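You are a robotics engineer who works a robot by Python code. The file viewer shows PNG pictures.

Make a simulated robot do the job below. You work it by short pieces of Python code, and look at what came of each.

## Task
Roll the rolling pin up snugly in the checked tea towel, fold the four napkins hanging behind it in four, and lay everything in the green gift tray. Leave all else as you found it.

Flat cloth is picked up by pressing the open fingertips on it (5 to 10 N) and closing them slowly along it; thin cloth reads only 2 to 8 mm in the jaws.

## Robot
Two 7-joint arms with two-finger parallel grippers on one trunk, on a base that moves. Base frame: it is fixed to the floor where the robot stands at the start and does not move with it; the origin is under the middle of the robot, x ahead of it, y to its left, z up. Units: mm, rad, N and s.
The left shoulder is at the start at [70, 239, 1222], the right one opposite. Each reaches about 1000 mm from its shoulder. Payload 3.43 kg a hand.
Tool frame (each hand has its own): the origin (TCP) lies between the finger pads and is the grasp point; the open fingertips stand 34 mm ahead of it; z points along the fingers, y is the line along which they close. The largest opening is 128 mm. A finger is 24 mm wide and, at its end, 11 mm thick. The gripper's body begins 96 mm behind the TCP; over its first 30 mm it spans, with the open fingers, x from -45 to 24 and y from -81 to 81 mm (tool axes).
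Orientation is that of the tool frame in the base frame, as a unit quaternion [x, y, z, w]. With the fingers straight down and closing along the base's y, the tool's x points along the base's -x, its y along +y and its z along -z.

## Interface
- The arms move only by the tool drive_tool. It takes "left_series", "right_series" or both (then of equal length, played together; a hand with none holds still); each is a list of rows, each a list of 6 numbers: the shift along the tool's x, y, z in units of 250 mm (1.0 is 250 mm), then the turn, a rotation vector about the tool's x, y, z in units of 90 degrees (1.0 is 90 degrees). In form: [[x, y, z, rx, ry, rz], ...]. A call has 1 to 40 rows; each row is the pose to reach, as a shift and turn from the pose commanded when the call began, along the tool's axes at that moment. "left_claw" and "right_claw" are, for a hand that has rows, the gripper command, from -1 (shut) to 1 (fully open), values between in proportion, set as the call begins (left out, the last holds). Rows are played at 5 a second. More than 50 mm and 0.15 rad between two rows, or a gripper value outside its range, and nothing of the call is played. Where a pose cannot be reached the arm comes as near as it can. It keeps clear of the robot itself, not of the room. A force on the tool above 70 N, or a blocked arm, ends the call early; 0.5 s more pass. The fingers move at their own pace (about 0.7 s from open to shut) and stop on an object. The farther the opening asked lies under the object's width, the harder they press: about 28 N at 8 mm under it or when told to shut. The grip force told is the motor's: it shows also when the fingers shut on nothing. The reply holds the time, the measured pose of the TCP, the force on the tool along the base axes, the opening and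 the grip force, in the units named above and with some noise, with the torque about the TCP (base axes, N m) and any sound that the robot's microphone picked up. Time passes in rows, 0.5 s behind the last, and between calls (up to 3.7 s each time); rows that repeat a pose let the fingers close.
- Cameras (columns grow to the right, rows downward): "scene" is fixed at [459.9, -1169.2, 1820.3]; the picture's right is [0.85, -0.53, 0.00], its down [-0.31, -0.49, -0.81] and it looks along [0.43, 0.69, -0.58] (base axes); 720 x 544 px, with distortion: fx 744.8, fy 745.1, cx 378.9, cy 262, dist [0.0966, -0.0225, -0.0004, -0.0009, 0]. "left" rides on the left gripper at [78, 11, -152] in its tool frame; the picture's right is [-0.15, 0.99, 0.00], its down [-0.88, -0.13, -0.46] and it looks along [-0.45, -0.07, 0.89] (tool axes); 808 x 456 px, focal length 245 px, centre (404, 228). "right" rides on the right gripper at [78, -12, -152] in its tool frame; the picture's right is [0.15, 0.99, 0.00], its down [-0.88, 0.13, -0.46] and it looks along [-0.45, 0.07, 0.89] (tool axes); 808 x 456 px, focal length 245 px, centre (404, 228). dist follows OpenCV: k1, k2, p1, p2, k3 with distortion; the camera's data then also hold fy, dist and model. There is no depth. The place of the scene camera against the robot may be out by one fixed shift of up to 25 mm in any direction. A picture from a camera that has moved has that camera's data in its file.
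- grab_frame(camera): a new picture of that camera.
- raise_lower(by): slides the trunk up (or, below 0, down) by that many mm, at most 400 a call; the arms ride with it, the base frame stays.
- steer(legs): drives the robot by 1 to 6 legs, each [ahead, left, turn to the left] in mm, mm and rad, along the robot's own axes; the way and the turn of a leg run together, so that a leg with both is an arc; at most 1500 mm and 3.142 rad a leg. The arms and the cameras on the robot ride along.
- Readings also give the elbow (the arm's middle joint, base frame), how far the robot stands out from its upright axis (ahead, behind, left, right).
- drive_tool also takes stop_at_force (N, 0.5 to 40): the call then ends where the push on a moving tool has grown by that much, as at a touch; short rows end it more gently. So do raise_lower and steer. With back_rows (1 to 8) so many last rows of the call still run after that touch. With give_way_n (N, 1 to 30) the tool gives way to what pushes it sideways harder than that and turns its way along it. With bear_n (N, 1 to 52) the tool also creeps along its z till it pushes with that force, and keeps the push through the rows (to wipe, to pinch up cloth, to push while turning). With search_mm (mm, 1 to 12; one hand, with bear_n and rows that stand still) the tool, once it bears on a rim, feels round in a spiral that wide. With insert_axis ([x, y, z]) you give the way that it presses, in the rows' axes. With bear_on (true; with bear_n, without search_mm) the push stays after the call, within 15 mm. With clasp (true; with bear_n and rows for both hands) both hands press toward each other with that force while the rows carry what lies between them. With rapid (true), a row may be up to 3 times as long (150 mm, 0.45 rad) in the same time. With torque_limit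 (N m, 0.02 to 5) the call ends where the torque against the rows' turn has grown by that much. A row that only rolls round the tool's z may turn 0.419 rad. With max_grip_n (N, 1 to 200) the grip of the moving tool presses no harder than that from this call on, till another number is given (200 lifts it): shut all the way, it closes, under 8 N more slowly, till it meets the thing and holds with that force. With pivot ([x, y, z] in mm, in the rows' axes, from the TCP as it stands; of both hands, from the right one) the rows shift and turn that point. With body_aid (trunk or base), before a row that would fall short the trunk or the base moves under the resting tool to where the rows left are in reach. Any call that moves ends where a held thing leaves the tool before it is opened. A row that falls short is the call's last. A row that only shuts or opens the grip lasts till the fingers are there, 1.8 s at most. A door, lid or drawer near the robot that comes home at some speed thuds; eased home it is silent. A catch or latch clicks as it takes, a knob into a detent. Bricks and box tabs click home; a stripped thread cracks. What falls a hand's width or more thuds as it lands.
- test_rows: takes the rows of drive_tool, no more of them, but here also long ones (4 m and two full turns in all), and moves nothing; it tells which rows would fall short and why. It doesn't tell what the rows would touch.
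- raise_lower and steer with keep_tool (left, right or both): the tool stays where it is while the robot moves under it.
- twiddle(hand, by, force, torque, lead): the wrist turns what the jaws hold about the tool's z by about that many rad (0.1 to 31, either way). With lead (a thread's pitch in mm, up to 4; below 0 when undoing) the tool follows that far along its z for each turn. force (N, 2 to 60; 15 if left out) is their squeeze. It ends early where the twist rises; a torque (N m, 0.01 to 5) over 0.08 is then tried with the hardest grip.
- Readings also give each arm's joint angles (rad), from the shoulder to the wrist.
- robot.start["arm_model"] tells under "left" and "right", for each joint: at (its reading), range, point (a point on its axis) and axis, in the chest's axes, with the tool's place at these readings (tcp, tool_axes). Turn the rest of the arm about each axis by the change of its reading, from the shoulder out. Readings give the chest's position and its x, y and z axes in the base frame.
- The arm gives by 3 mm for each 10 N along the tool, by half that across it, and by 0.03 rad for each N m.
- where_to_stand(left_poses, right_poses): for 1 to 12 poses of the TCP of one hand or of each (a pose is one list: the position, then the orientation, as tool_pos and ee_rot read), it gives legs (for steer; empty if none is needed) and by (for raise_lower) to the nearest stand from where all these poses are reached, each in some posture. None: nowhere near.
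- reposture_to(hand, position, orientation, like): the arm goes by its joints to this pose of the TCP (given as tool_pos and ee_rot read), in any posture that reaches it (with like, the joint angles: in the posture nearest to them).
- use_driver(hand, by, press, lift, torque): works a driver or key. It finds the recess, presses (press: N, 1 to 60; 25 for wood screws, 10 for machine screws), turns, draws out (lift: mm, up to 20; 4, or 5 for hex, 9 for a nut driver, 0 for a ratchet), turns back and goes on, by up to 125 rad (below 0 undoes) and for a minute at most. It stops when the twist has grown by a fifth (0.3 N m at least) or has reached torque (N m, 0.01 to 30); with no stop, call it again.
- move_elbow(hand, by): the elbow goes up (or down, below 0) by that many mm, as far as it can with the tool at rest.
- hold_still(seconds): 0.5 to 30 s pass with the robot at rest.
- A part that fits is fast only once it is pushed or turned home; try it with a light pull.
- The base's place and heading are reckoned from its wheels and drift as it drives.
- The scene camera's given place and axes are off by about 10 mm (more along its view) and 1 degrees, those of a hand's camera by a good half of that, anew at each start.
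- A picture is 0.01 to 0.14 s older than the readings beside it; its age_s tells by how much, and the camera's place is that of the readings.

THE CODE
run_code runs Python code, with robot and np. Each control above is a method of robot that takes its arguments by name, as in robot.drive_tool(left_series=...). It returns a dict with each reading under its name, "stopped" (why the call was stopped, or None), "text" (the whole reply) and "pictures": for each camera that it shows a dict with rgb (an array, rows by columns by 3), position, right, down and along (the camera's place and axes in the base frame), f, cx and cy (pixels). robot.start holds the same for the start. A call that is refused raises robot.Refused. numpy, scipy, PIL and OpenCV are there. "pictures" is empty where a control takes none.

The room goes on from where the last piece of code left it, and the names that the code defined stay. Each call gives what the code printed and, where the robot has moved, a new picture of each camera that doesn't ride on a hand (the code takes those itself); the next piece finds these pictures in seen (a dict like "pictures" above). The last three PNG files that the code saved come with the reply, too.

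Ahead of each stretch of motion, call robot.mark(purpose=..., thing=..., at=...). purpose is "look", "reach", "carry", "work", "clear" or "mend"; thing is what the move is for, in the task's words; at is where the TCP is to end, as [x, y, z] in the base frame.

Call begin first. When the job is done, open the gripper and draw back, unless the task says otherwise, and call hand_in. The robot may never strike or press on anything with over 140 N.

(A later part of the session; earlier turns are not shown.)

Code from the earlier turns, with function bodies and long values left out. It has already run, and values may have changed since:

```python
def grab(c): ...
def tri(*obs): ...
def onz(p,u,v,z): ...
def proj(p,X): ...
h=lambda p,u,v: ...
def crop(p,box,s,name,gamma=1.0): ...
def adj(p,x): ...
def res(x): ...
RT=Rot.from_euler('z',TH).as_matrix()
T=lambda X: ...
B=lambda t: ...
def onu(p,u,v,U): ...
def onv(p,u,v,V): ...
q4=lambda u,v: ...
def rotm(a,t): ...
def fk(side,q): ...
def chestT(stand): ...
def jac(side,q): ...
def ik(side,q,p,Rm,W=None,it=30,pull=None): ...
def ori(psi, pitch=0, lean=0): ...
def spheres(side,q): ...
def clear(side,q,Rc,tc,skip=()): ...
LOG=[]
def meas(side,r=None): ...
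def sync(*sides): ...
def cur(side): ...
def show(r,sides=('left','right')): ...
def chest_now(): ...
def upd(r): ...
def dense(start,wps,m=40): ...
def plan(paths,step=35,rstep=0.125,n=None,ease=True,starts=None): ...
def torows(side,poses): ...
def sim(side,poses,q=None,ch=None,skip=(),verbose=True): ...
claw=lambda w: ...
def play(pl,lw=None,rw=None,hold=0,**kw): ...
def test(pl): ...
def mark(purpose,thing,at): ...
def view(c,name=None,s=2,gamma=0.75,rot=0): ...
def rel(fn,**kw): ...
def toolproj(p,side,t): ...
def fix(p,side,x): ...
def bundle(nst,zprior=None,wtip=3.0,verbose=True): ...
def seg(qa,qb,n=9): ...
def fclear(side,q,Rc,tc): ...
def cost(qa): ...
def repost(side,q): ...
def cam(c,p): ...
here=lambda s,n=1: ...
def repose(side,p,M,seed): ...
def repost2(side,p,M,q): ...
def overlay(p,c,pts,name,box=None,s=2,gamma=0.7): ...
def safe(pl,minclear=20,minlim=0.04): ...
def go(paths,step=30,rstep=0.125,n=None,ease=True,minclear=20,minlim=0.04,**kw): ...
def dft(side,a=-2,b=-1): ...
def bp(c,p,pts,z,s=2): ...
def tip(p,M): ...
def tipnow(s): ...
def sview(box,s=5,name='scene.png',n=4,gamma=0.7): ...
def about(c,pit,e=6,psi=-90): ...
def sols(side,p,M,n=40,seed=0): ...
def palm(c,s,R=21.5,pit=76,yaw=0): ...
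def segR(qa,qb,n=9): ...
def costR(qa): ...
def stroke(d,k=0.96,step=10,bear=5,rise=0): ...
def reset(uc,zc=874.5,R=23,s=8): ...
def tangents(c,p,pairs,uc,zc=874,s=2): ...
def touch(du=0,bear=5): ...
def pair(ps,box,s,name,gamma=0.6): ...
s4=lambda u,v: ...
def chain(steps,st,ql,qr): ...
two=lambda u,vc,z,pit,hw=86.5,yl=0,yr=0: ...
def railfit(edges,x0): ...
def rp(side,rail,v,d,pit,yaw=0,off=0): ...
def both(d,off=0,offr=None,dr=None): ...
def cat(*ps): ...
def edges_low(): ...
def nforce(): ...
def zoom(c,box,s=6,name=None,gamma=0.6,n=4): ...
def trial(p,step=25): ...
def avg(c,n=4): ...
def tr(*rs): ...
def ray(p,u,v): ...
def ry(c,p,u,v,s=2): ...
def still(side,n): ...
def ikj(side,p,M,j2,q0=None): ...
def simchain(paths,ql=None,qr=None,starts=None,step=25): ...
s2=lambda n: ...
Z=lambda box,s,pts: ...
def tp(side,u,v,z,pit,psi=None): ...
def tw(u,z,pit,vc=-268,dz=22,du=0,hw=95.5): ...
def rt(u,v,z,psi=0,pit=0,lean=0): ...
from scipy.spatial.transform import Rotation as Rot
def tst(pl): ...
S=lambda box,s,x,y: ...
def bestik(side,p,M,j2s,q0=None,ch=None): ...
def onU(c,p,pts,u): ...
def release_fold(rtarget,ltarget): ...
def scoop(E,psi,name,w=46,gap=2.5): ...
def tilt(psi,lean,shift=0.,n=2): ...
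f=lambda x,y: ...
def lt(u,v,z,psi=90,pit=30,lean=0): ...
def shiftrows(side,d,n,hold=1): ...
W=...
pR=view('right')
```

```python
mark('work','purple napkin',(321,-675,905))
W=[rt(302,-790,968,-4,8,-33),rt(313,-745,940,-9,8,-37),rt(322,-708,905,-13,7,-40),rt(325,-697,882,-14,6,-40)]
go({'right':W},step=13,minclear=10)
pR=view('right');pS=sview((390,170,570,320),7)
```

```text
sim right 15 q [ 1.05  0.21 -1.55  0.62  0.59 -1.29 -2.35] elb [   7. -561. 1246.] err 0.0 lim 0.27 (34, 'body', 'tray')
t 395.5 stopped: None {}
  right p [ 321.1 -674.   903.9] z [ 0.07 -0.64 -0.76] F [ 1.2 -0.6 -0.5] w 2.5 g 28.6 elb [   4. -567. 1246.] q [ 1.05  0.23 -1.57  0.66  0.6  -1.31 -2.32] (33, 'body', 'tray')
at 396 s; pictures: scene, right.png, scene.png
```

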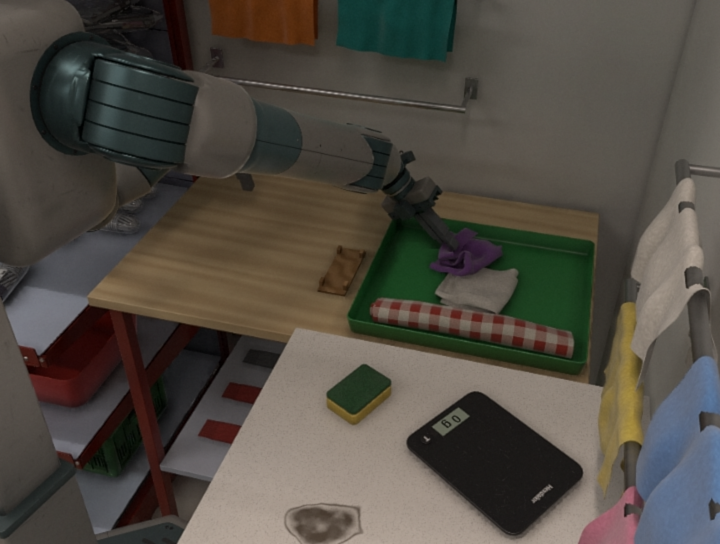

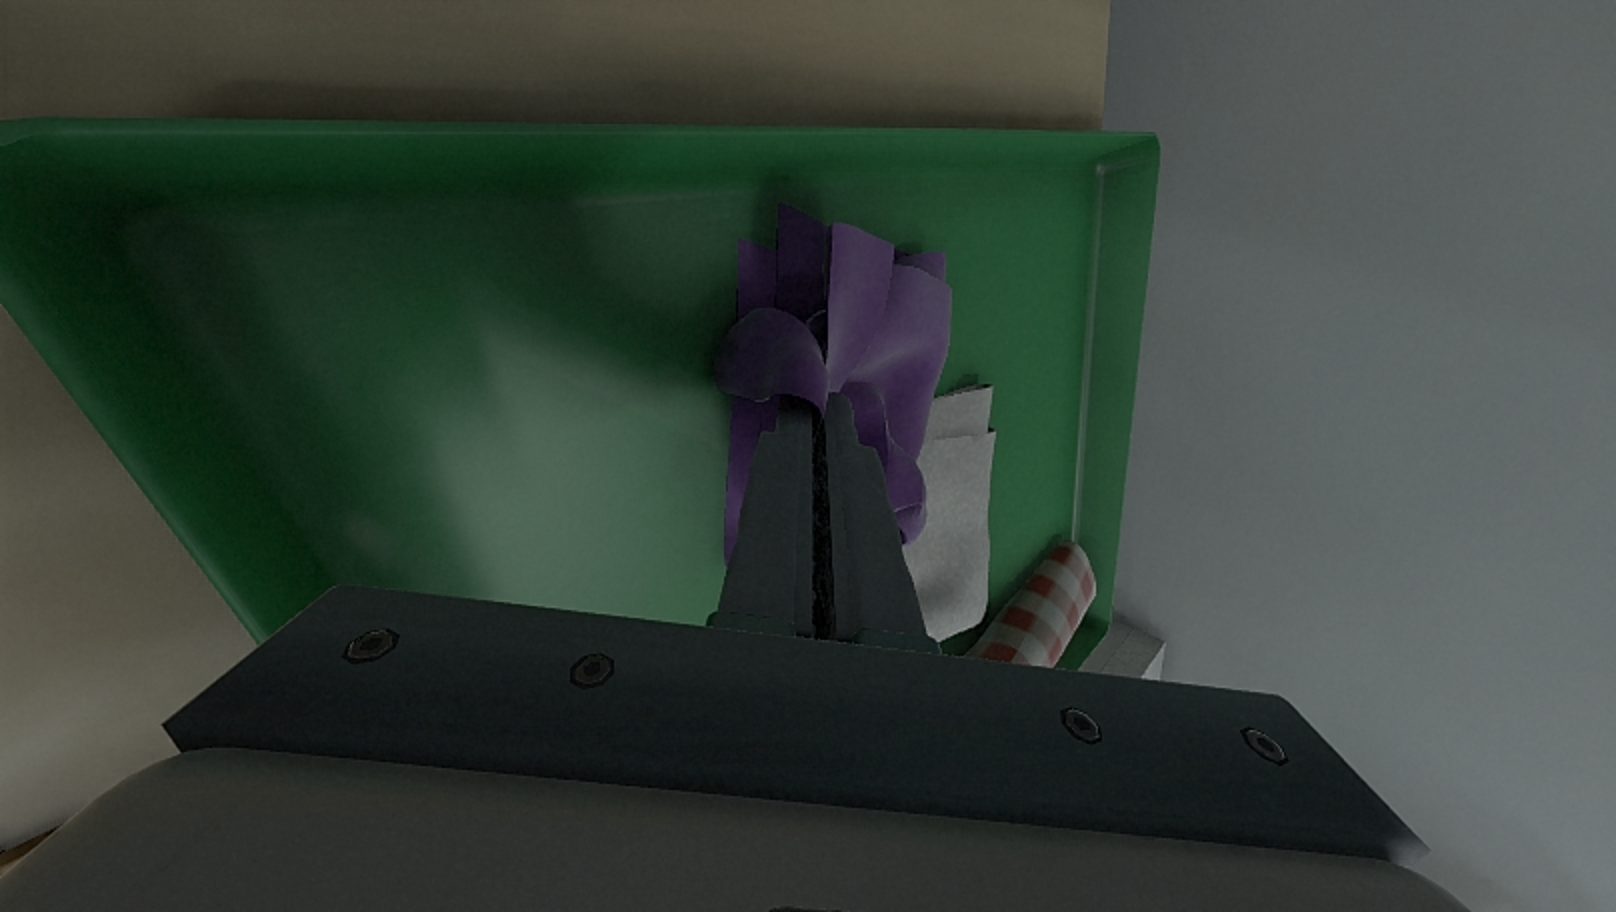

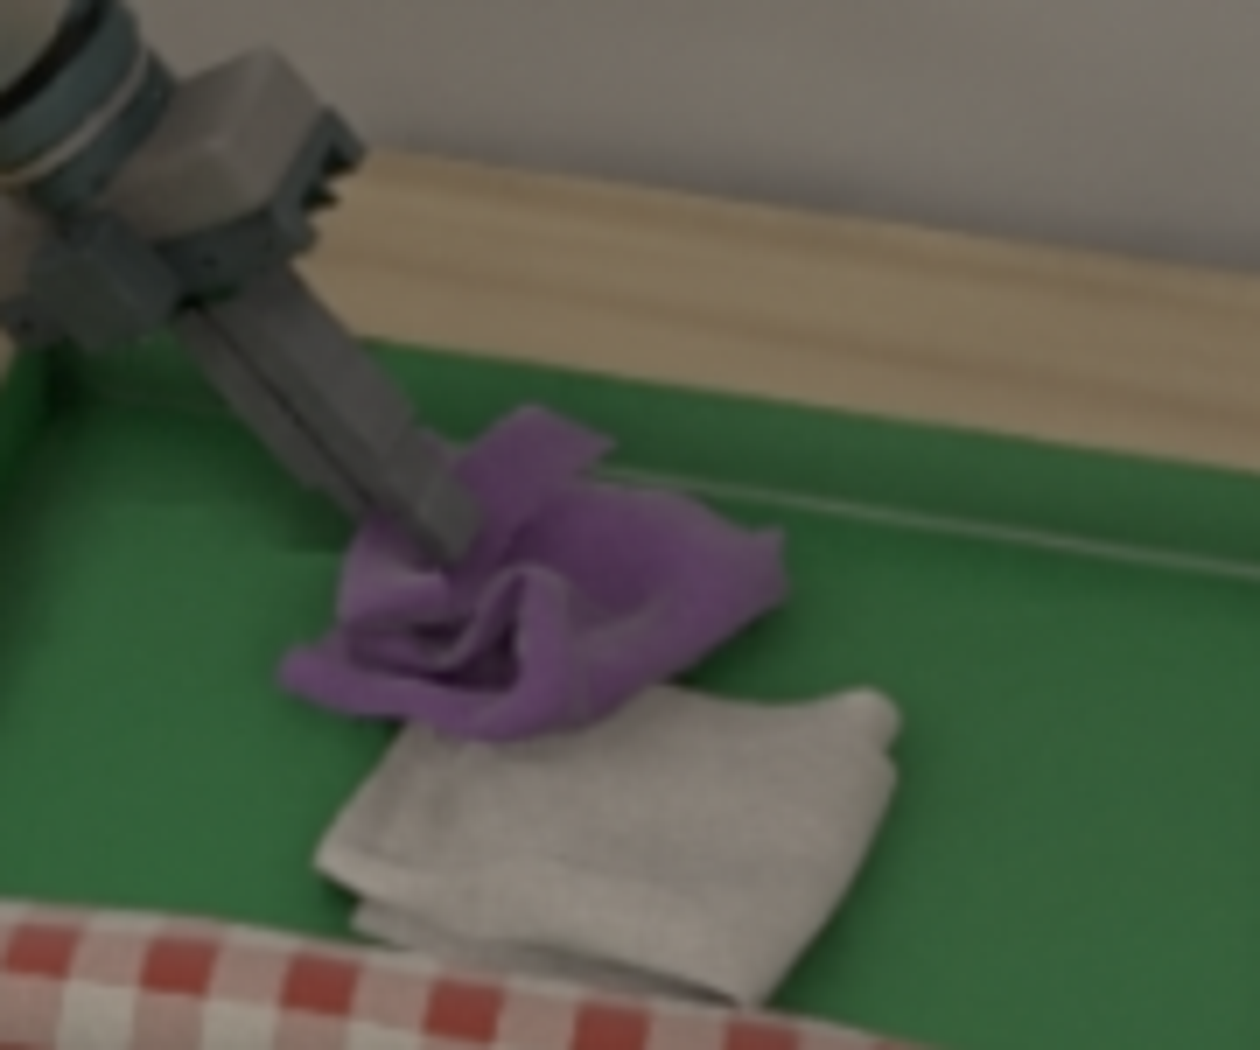

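```python
pZ=zoom('right',(690,180,1010,600),7,'right_z.png',gamma=0.45,n=12);pS=sview((422,218,512,286),15,n=16,gamma=0.55)
print(bp('right',pR,[(738,238),(779,203),(724,560)],859),bp('right',pR,[(944,252),(951,290),(925,510)],872))
```

```text
[[ 392.2 -689.8  859. ]
 [ 402.1 -710.5  859. ]
 [ 273.2 -653.1  859. ]] [[ 373.7 -790.5  872. ]
 [ 356.1 -794.5  872. ]
 [ 248.7 -763.7  872. ]]
at 396 s; pictures: right_z.png, scene.png
```

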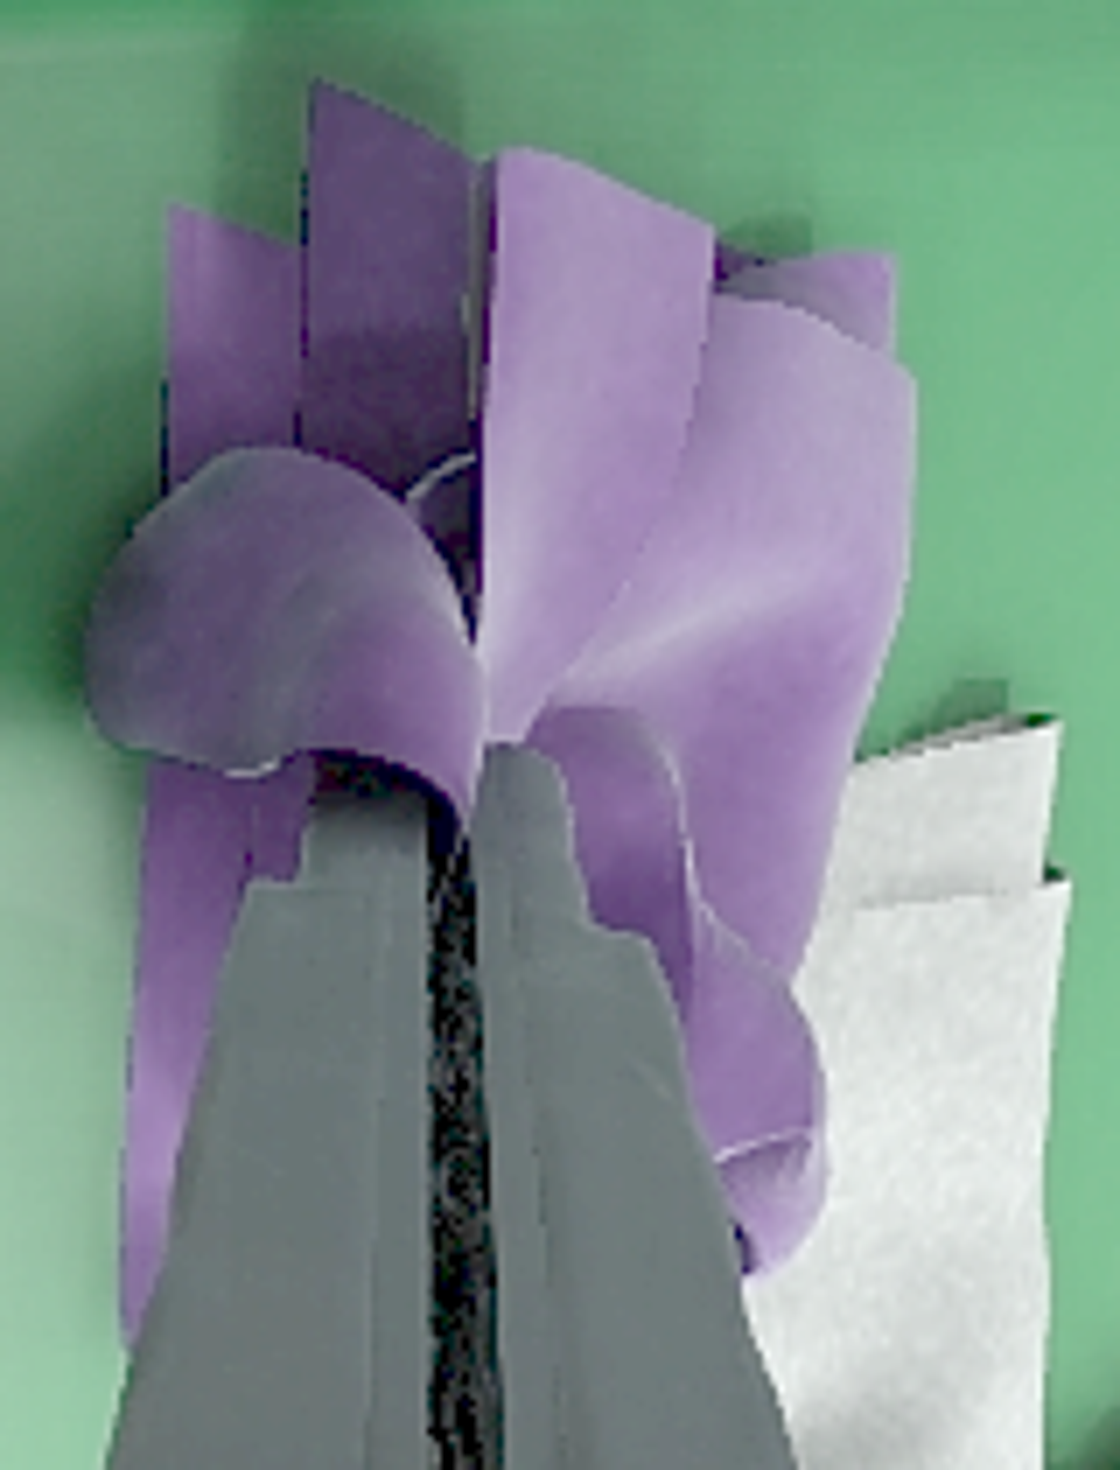

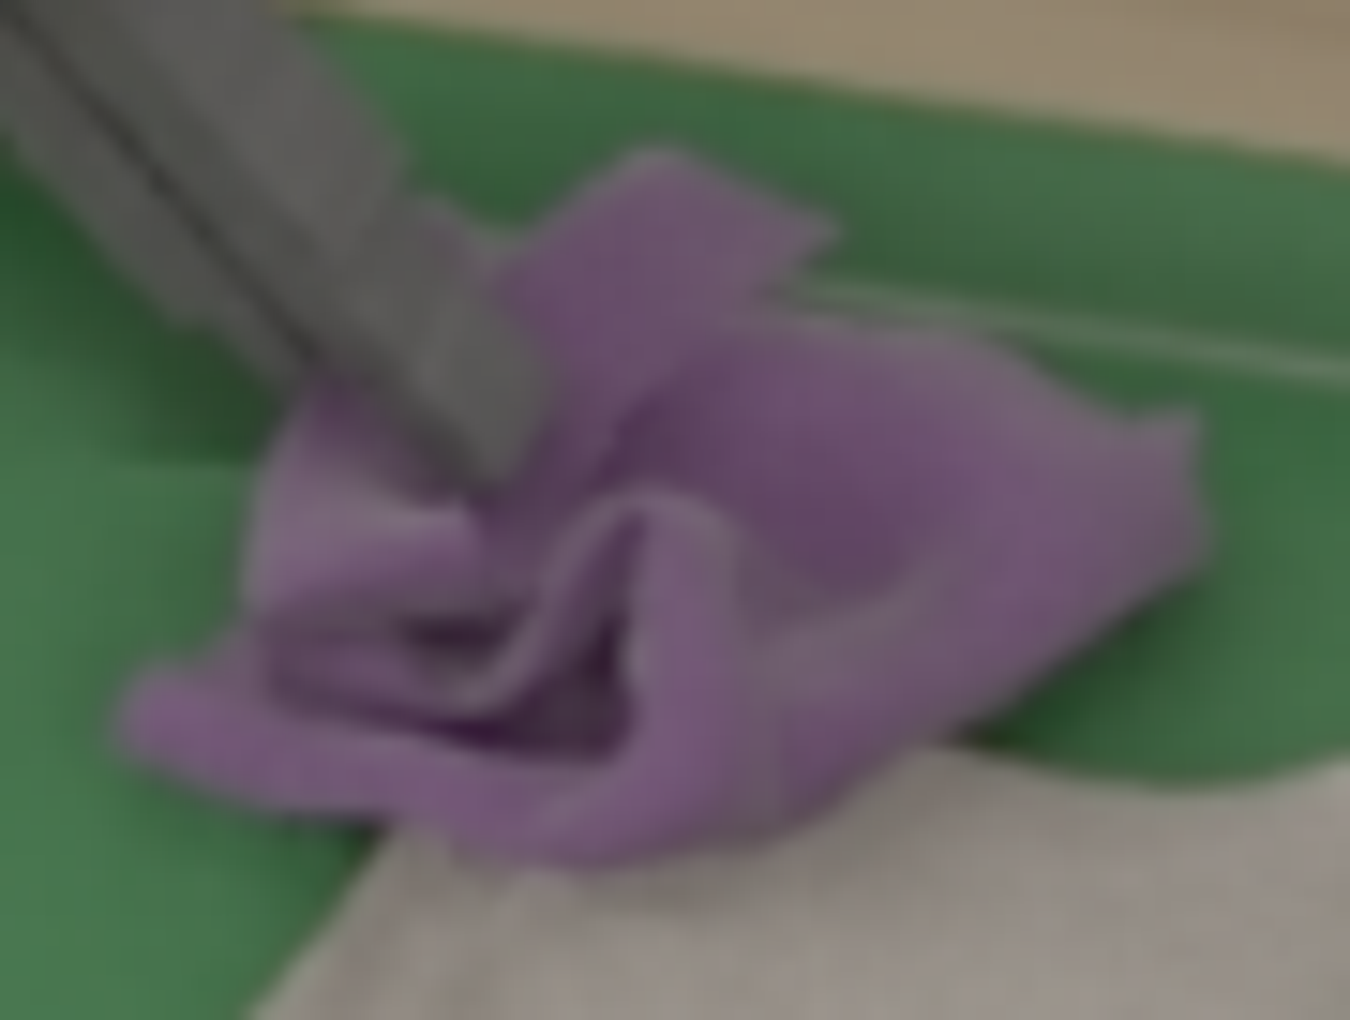

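```python
for i in range(93,102):
    L=LOG[i];p=T(L['right_tool_pos']);M=RT.T@Rot.from_quat(L['right_ee_rot']).as_matrix();print(i,L['clock'],(p+34*M[:,2]).round(0),M[:,2].round(2),L['right_width'])
```

```text
93 238.4 [ 205. -345.  851.] [ 0.    0.02 -1.  ] 44.2
94 240.8 [ 205. -344.  851.] [ 0.01  0.02 -1.  ] 10.7
95 243.6 [ 200. -397.  947.] [ 0.03 -0.01 -1.  ] 2.8
96 246.6 [ 187. -662. 1000.] [ 0.12 -0.44 -0.89] 2.8
97 250.1 [ 192. -862.  983.] [ 0.14 -0.54 -0.83] 2.8
98 253.6 [ 222. -749.  872.] [ 0.02 -0.64 -0.76] 2.8
99 254.7 [ 222. -748.  872.] [ 0.02 -0.64 -0.76] 25.4
100 257.3 [ 228. -673.  927.] [ 0.03 -0.47 -0.88] 25.7
101 259.4 [ 229. -673.  928.] [ 0.03 -0.47 -0.88] 25.7
at 396 s; pictures: none, as the robot has not moved
```

```python
mark('mend','purple napkin',(313,-705,905))
W=[rt(314,-745,932,-12,7,-37),rt(296,-815,950,-12,8,-32),rt(284,-860,916,-12,8,-32)]
go({'right':W},step=18,minclear=10)
pS=sview((410,170,590,320),7,'s1.png')
pR=view('right')
```

```text
sim right 13 q [ 1.08  0.56 -1.48  0.78  0.76 -1.12 -2.6 ] elb [ -55. -690. 1282.] err 0.0 lim 0.4 (40, 'body', 'tray')
t 398.7 stopped: None {}
  right p [ 277.3 -841.1  940.6] z [ 0.11 -0.53 -0.84] F [ 1.8  0.  -0.8] w 2.5 g 28.1 elb [ -63. -696. 1281.] q [ 1.07  0.58 -1.46  0.83  0.73 -1.15 -2.58] (86, 'body', 'tray')
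at 399 s; pictures: scene, s1.png, right.png
```

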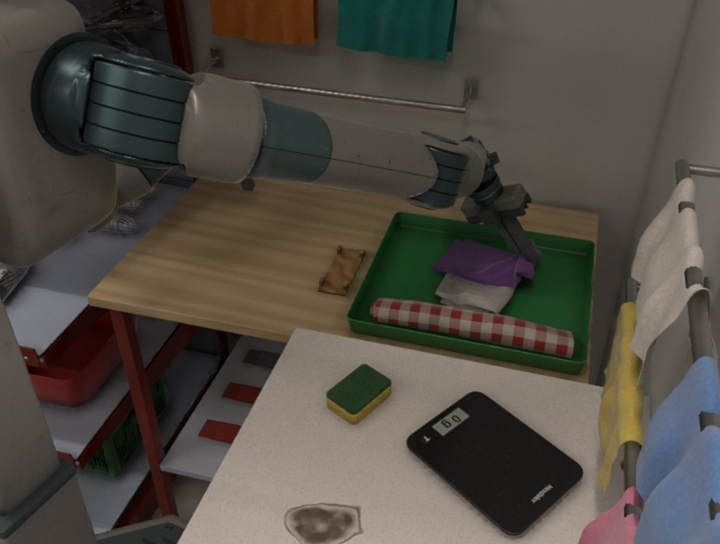

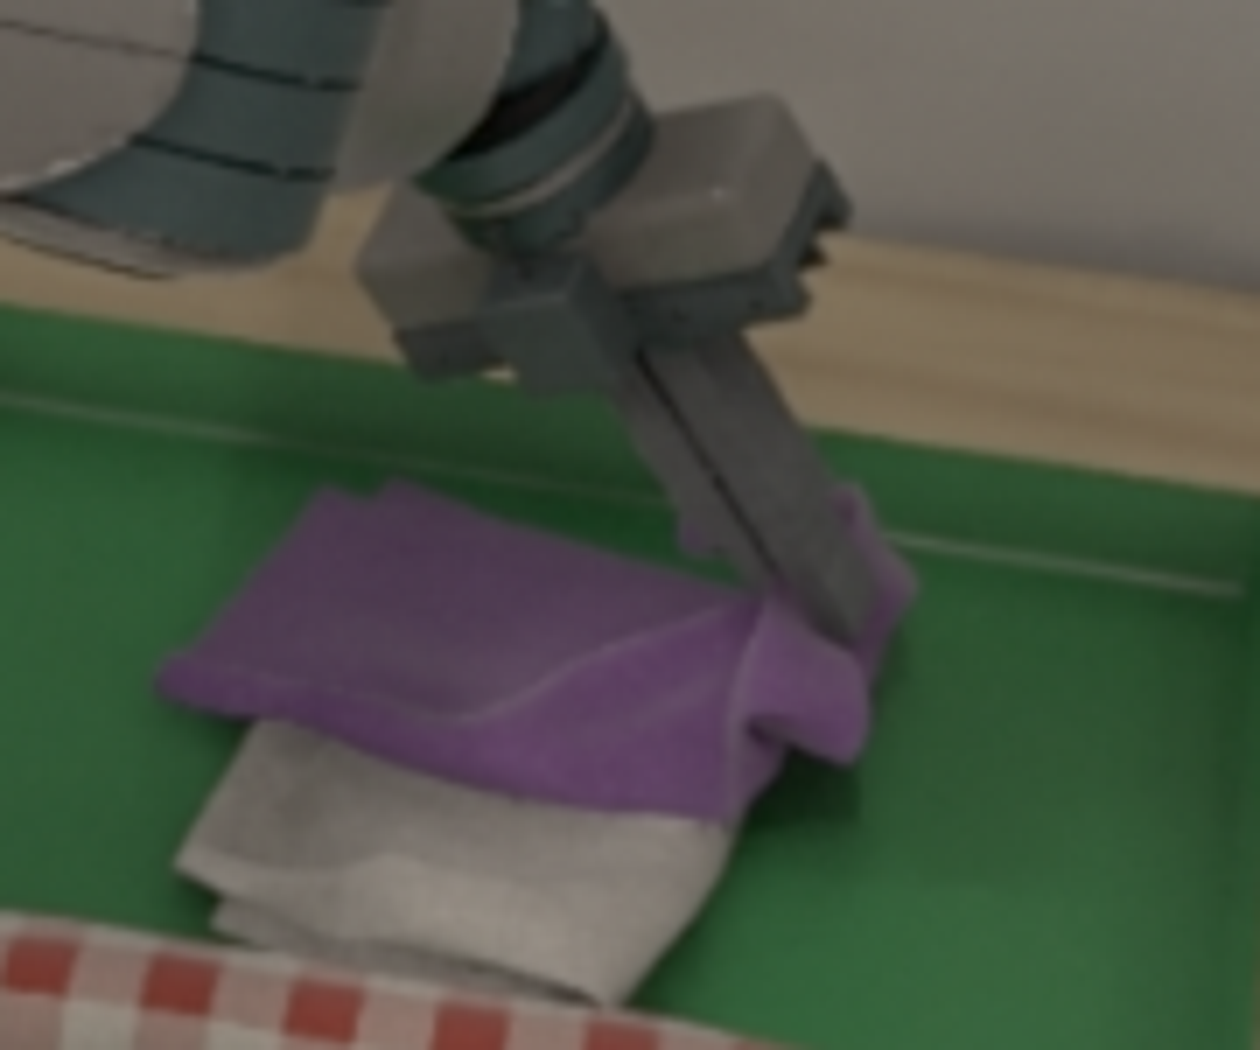

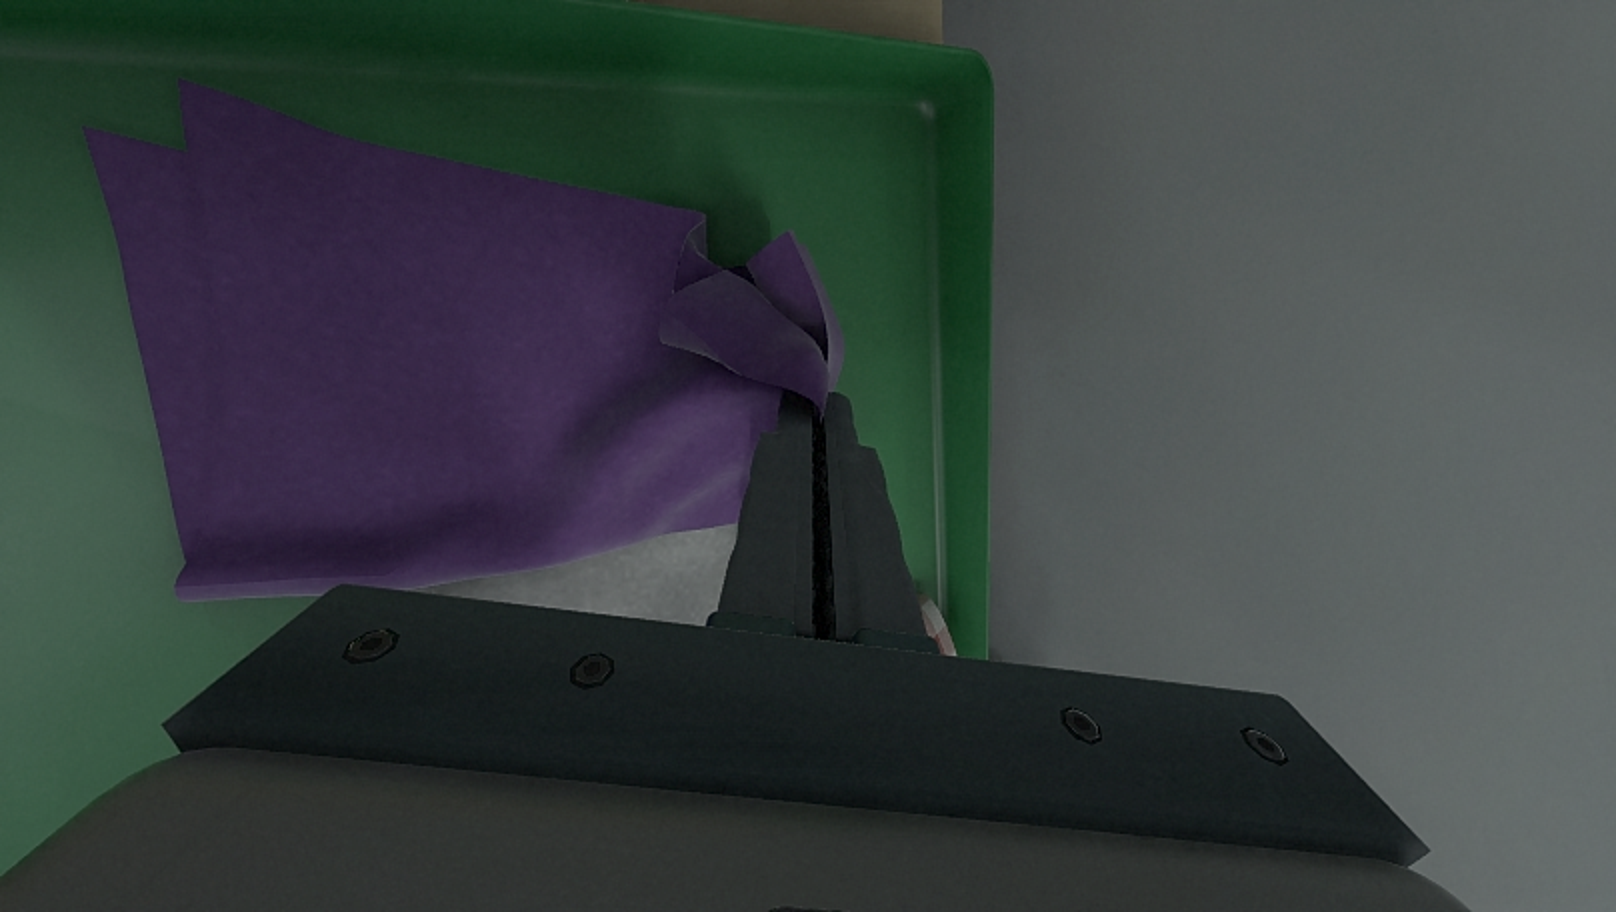

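```python
A=bp('right',pR,[(82,126)],858)[0];Bq=bp('right',pR,[(179,79)],859)[0];nl=bp('right',pR,[(176,592)],872)[0];print(A,Bq,nl)
e=(A-nl)[:2];e/=np.linalg.norm(e);ax=np.array([e[1],-e[0]]);mid=(A+nl)[:2]/2+e*6;psi=np.degrees(np.arctan2(e[1],e[0]));print(e,ax,mid,psi)
def P(s,z,lean,pit=7): q=mid+ax*s;return rt(q[0],q[1],z,psi,pit,lean)
mark('work','purple napkin',(314,-705,905))
go({'right':[P(150,934,-33,8),P(105,932,-36),P(68,908,-39),P(47,879,-40,6)]},step=13,minclear=10)
pR=view('right');pS=sview((410,190,560,310),8)
```

```text
[ 391.5 -691.8  858. ] [ 402.2 -713.5  859. ] [ 271.9 -665.7  872. ]
[ 0.97700648 -0.21320961] [-0.21320961 -0.97700648] [ 337.56203888 -680.02925765] -12.31051011941347
 sim right 15 q [ 1.05  0.2  -1.54  0.51  0.61 -1.21 -2.44] elb [   9. -556. 1246.] err 0.0 lim 0.4 (31, 'body', 'tray')
t 402.3 stopped: None {}
  right p [ 322.6 -703.3  900.9] z [ 0.08 -0.64 -0.76] F [ 1.7 -0.2 -0.3] w 2.5 g 27.4 elb [   3. -570. 1246.] q [ 1.05  0.23 -1.56  0.59  0.61 -1.24 -2.4 ] (31, 'body', 'tray')
at 402 s; pictures: scene, right.png, scene.png
```

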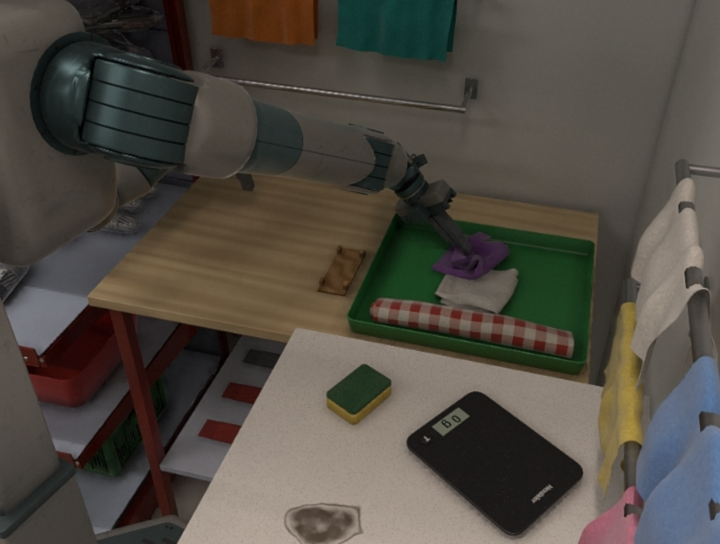

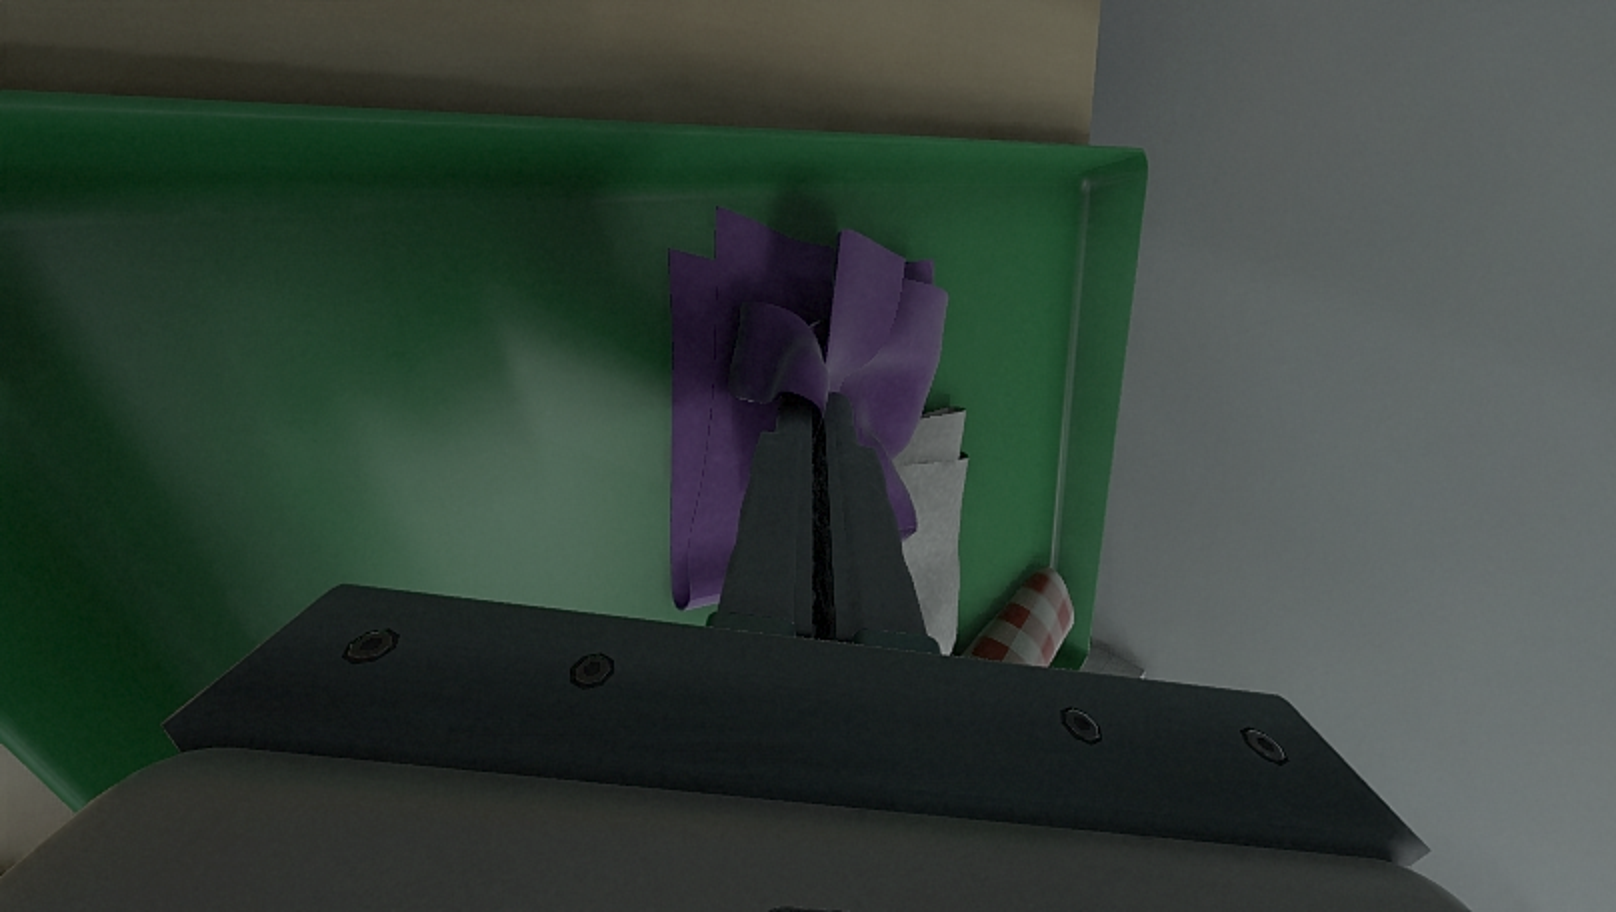

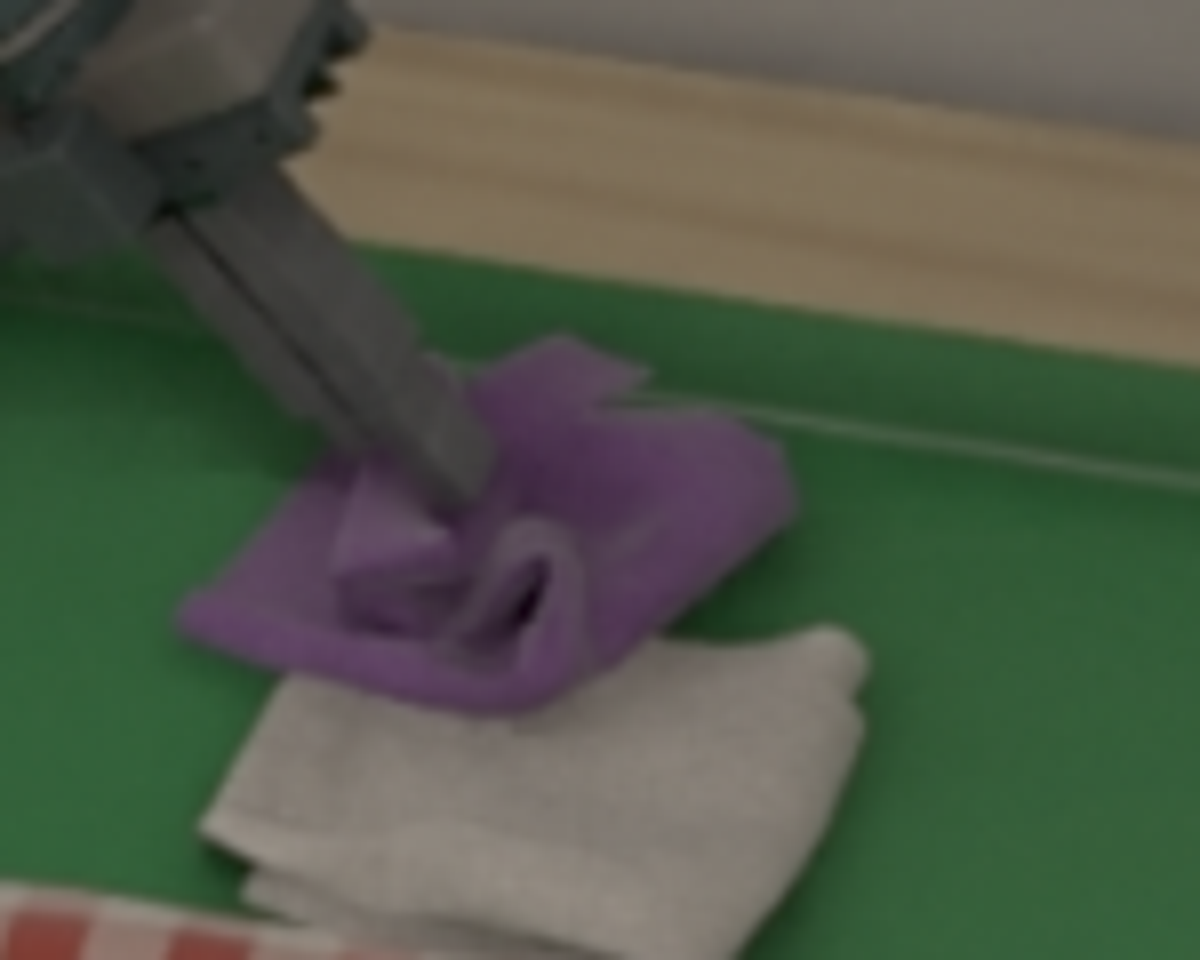

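```python
mark('clear','purple napkin',(335,-630,960))
play(still('right',3),rw=26,max_grip_n=200)
go({'right':[P(22,888,-39,6),P(-5,908,-35,6),P(-35,945,-26,6)]},step=10,minclear=10)
pR=view('right');pS=sview((410,190,560,310),8)
```

```text
t 403.2 stopped: None {}
  right p [ 324.  -703.7  900.6] z [ 0.07 -0.64 -0.76] F [ 1.5 -0.1 -0.5] w 25.4 g 0.1 elb [   5. -563. 1246.] q [ 1.05  0.22 -1.55  0.55  0.61 -1.23 -2.42] (31, 'body', 'tray')
 sim right 12 q [ 1.13  0.32 -1.43  0.88  0.78 -1.39 -2.45] elb [   6. -608. 1285.] err 0.0 lim 0.49 (33, 'body', 'tray')
t 406.3 stopped: None {}
  right p [ 340.3 -629.5  971.5] z [ 0.09 -0.44 -0.9 ] F [ 0.3  0.2 -0.9] w 25.4 g 0.2 elb [   2. -612. 1283.] q [ 1.12  0.33 -1.42  0.91  0.77 -1.41 -2.44] (66, 'cam', 'napk')
at 406 s; pictures: scene, right.png, scene.png
```

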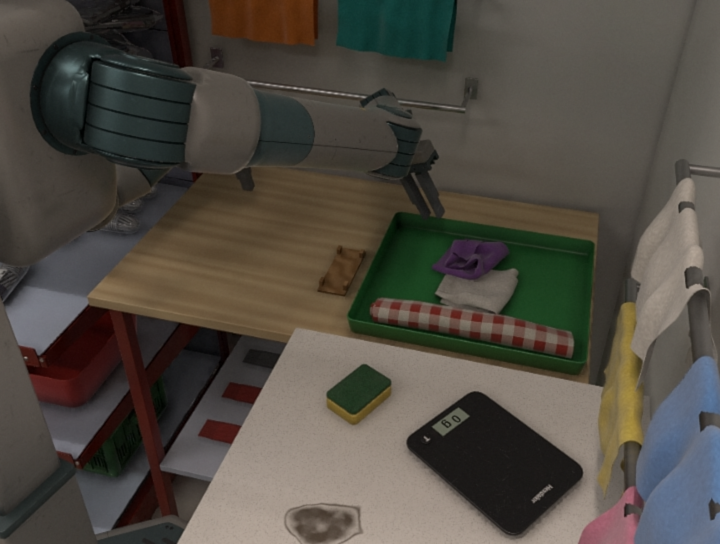

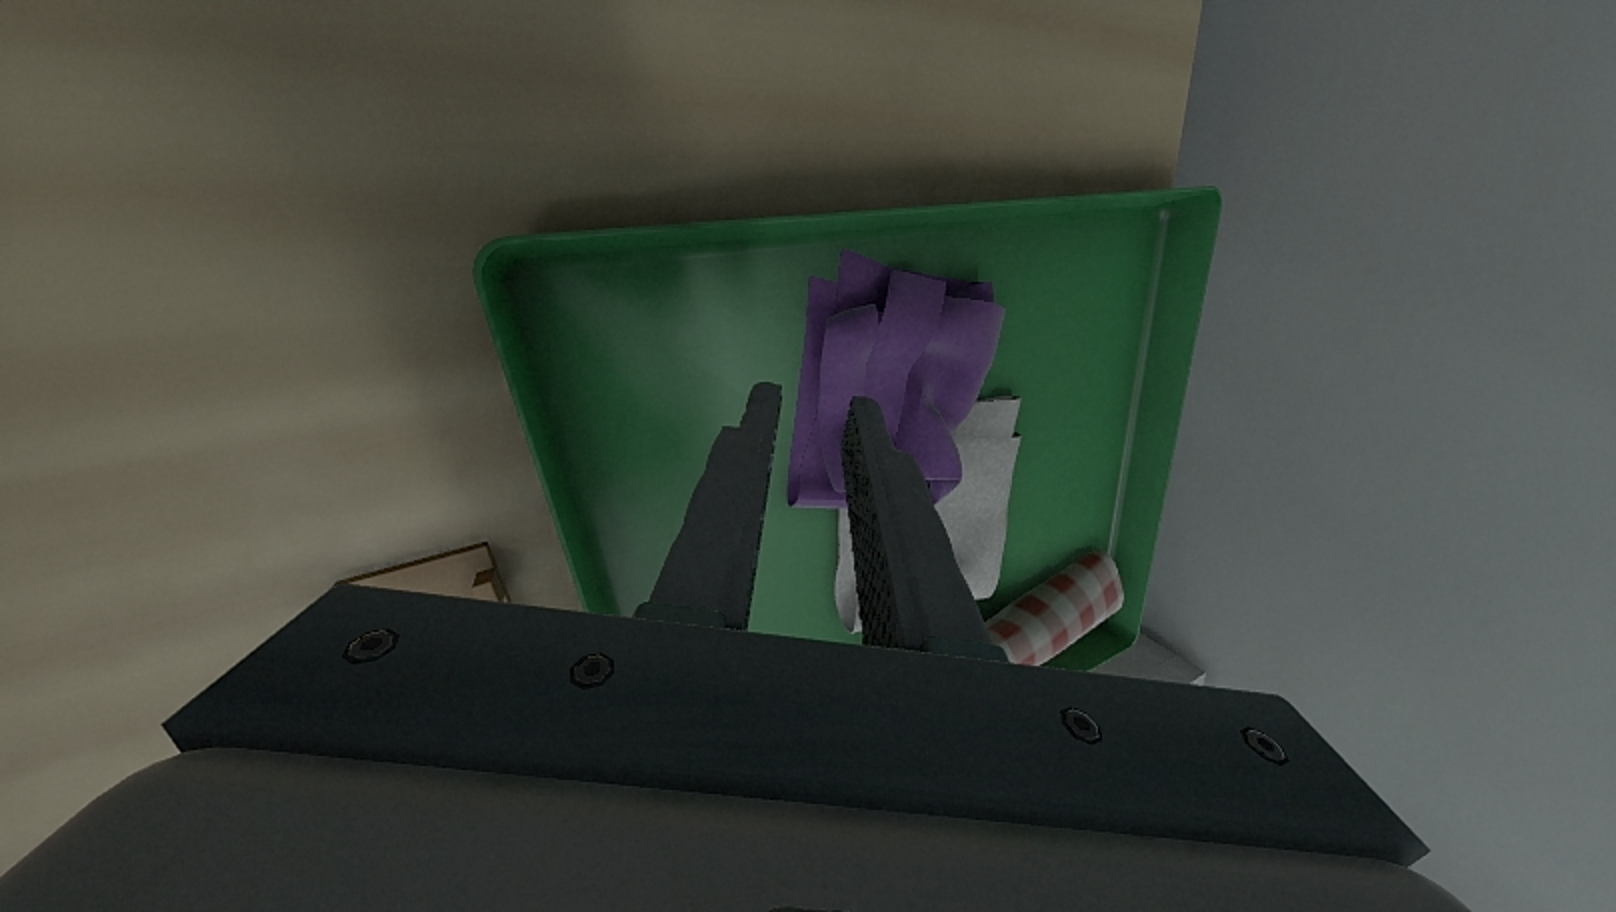

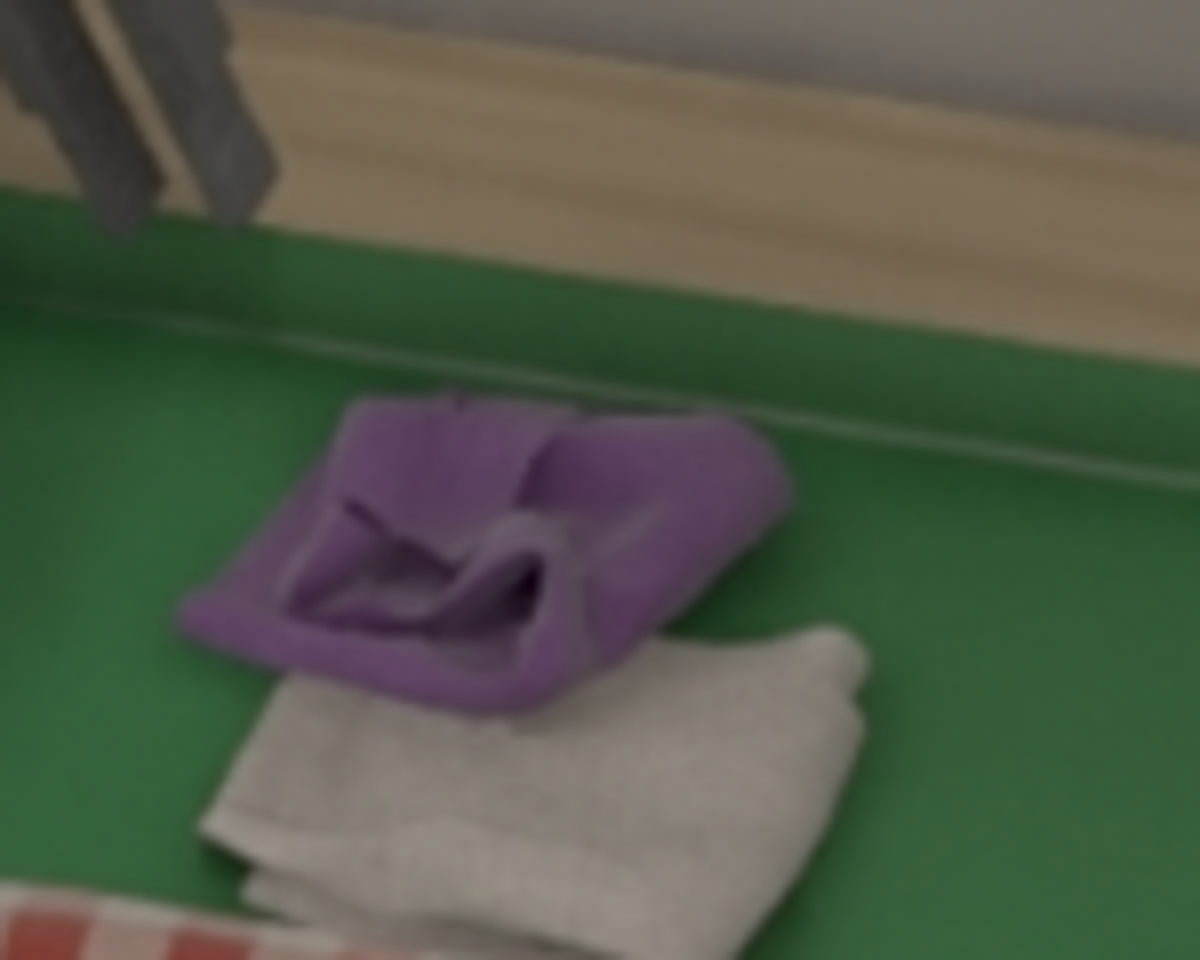

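```python
pZ=zoom('right',(770,230,1040,530),9,'right_z.png',gamma=0.5,n=14);pS=sview((425,228,515,290),15,n=16,gamma=0.55)
```

```text
at 406 s; pictures: right_z.png, scene.png
```

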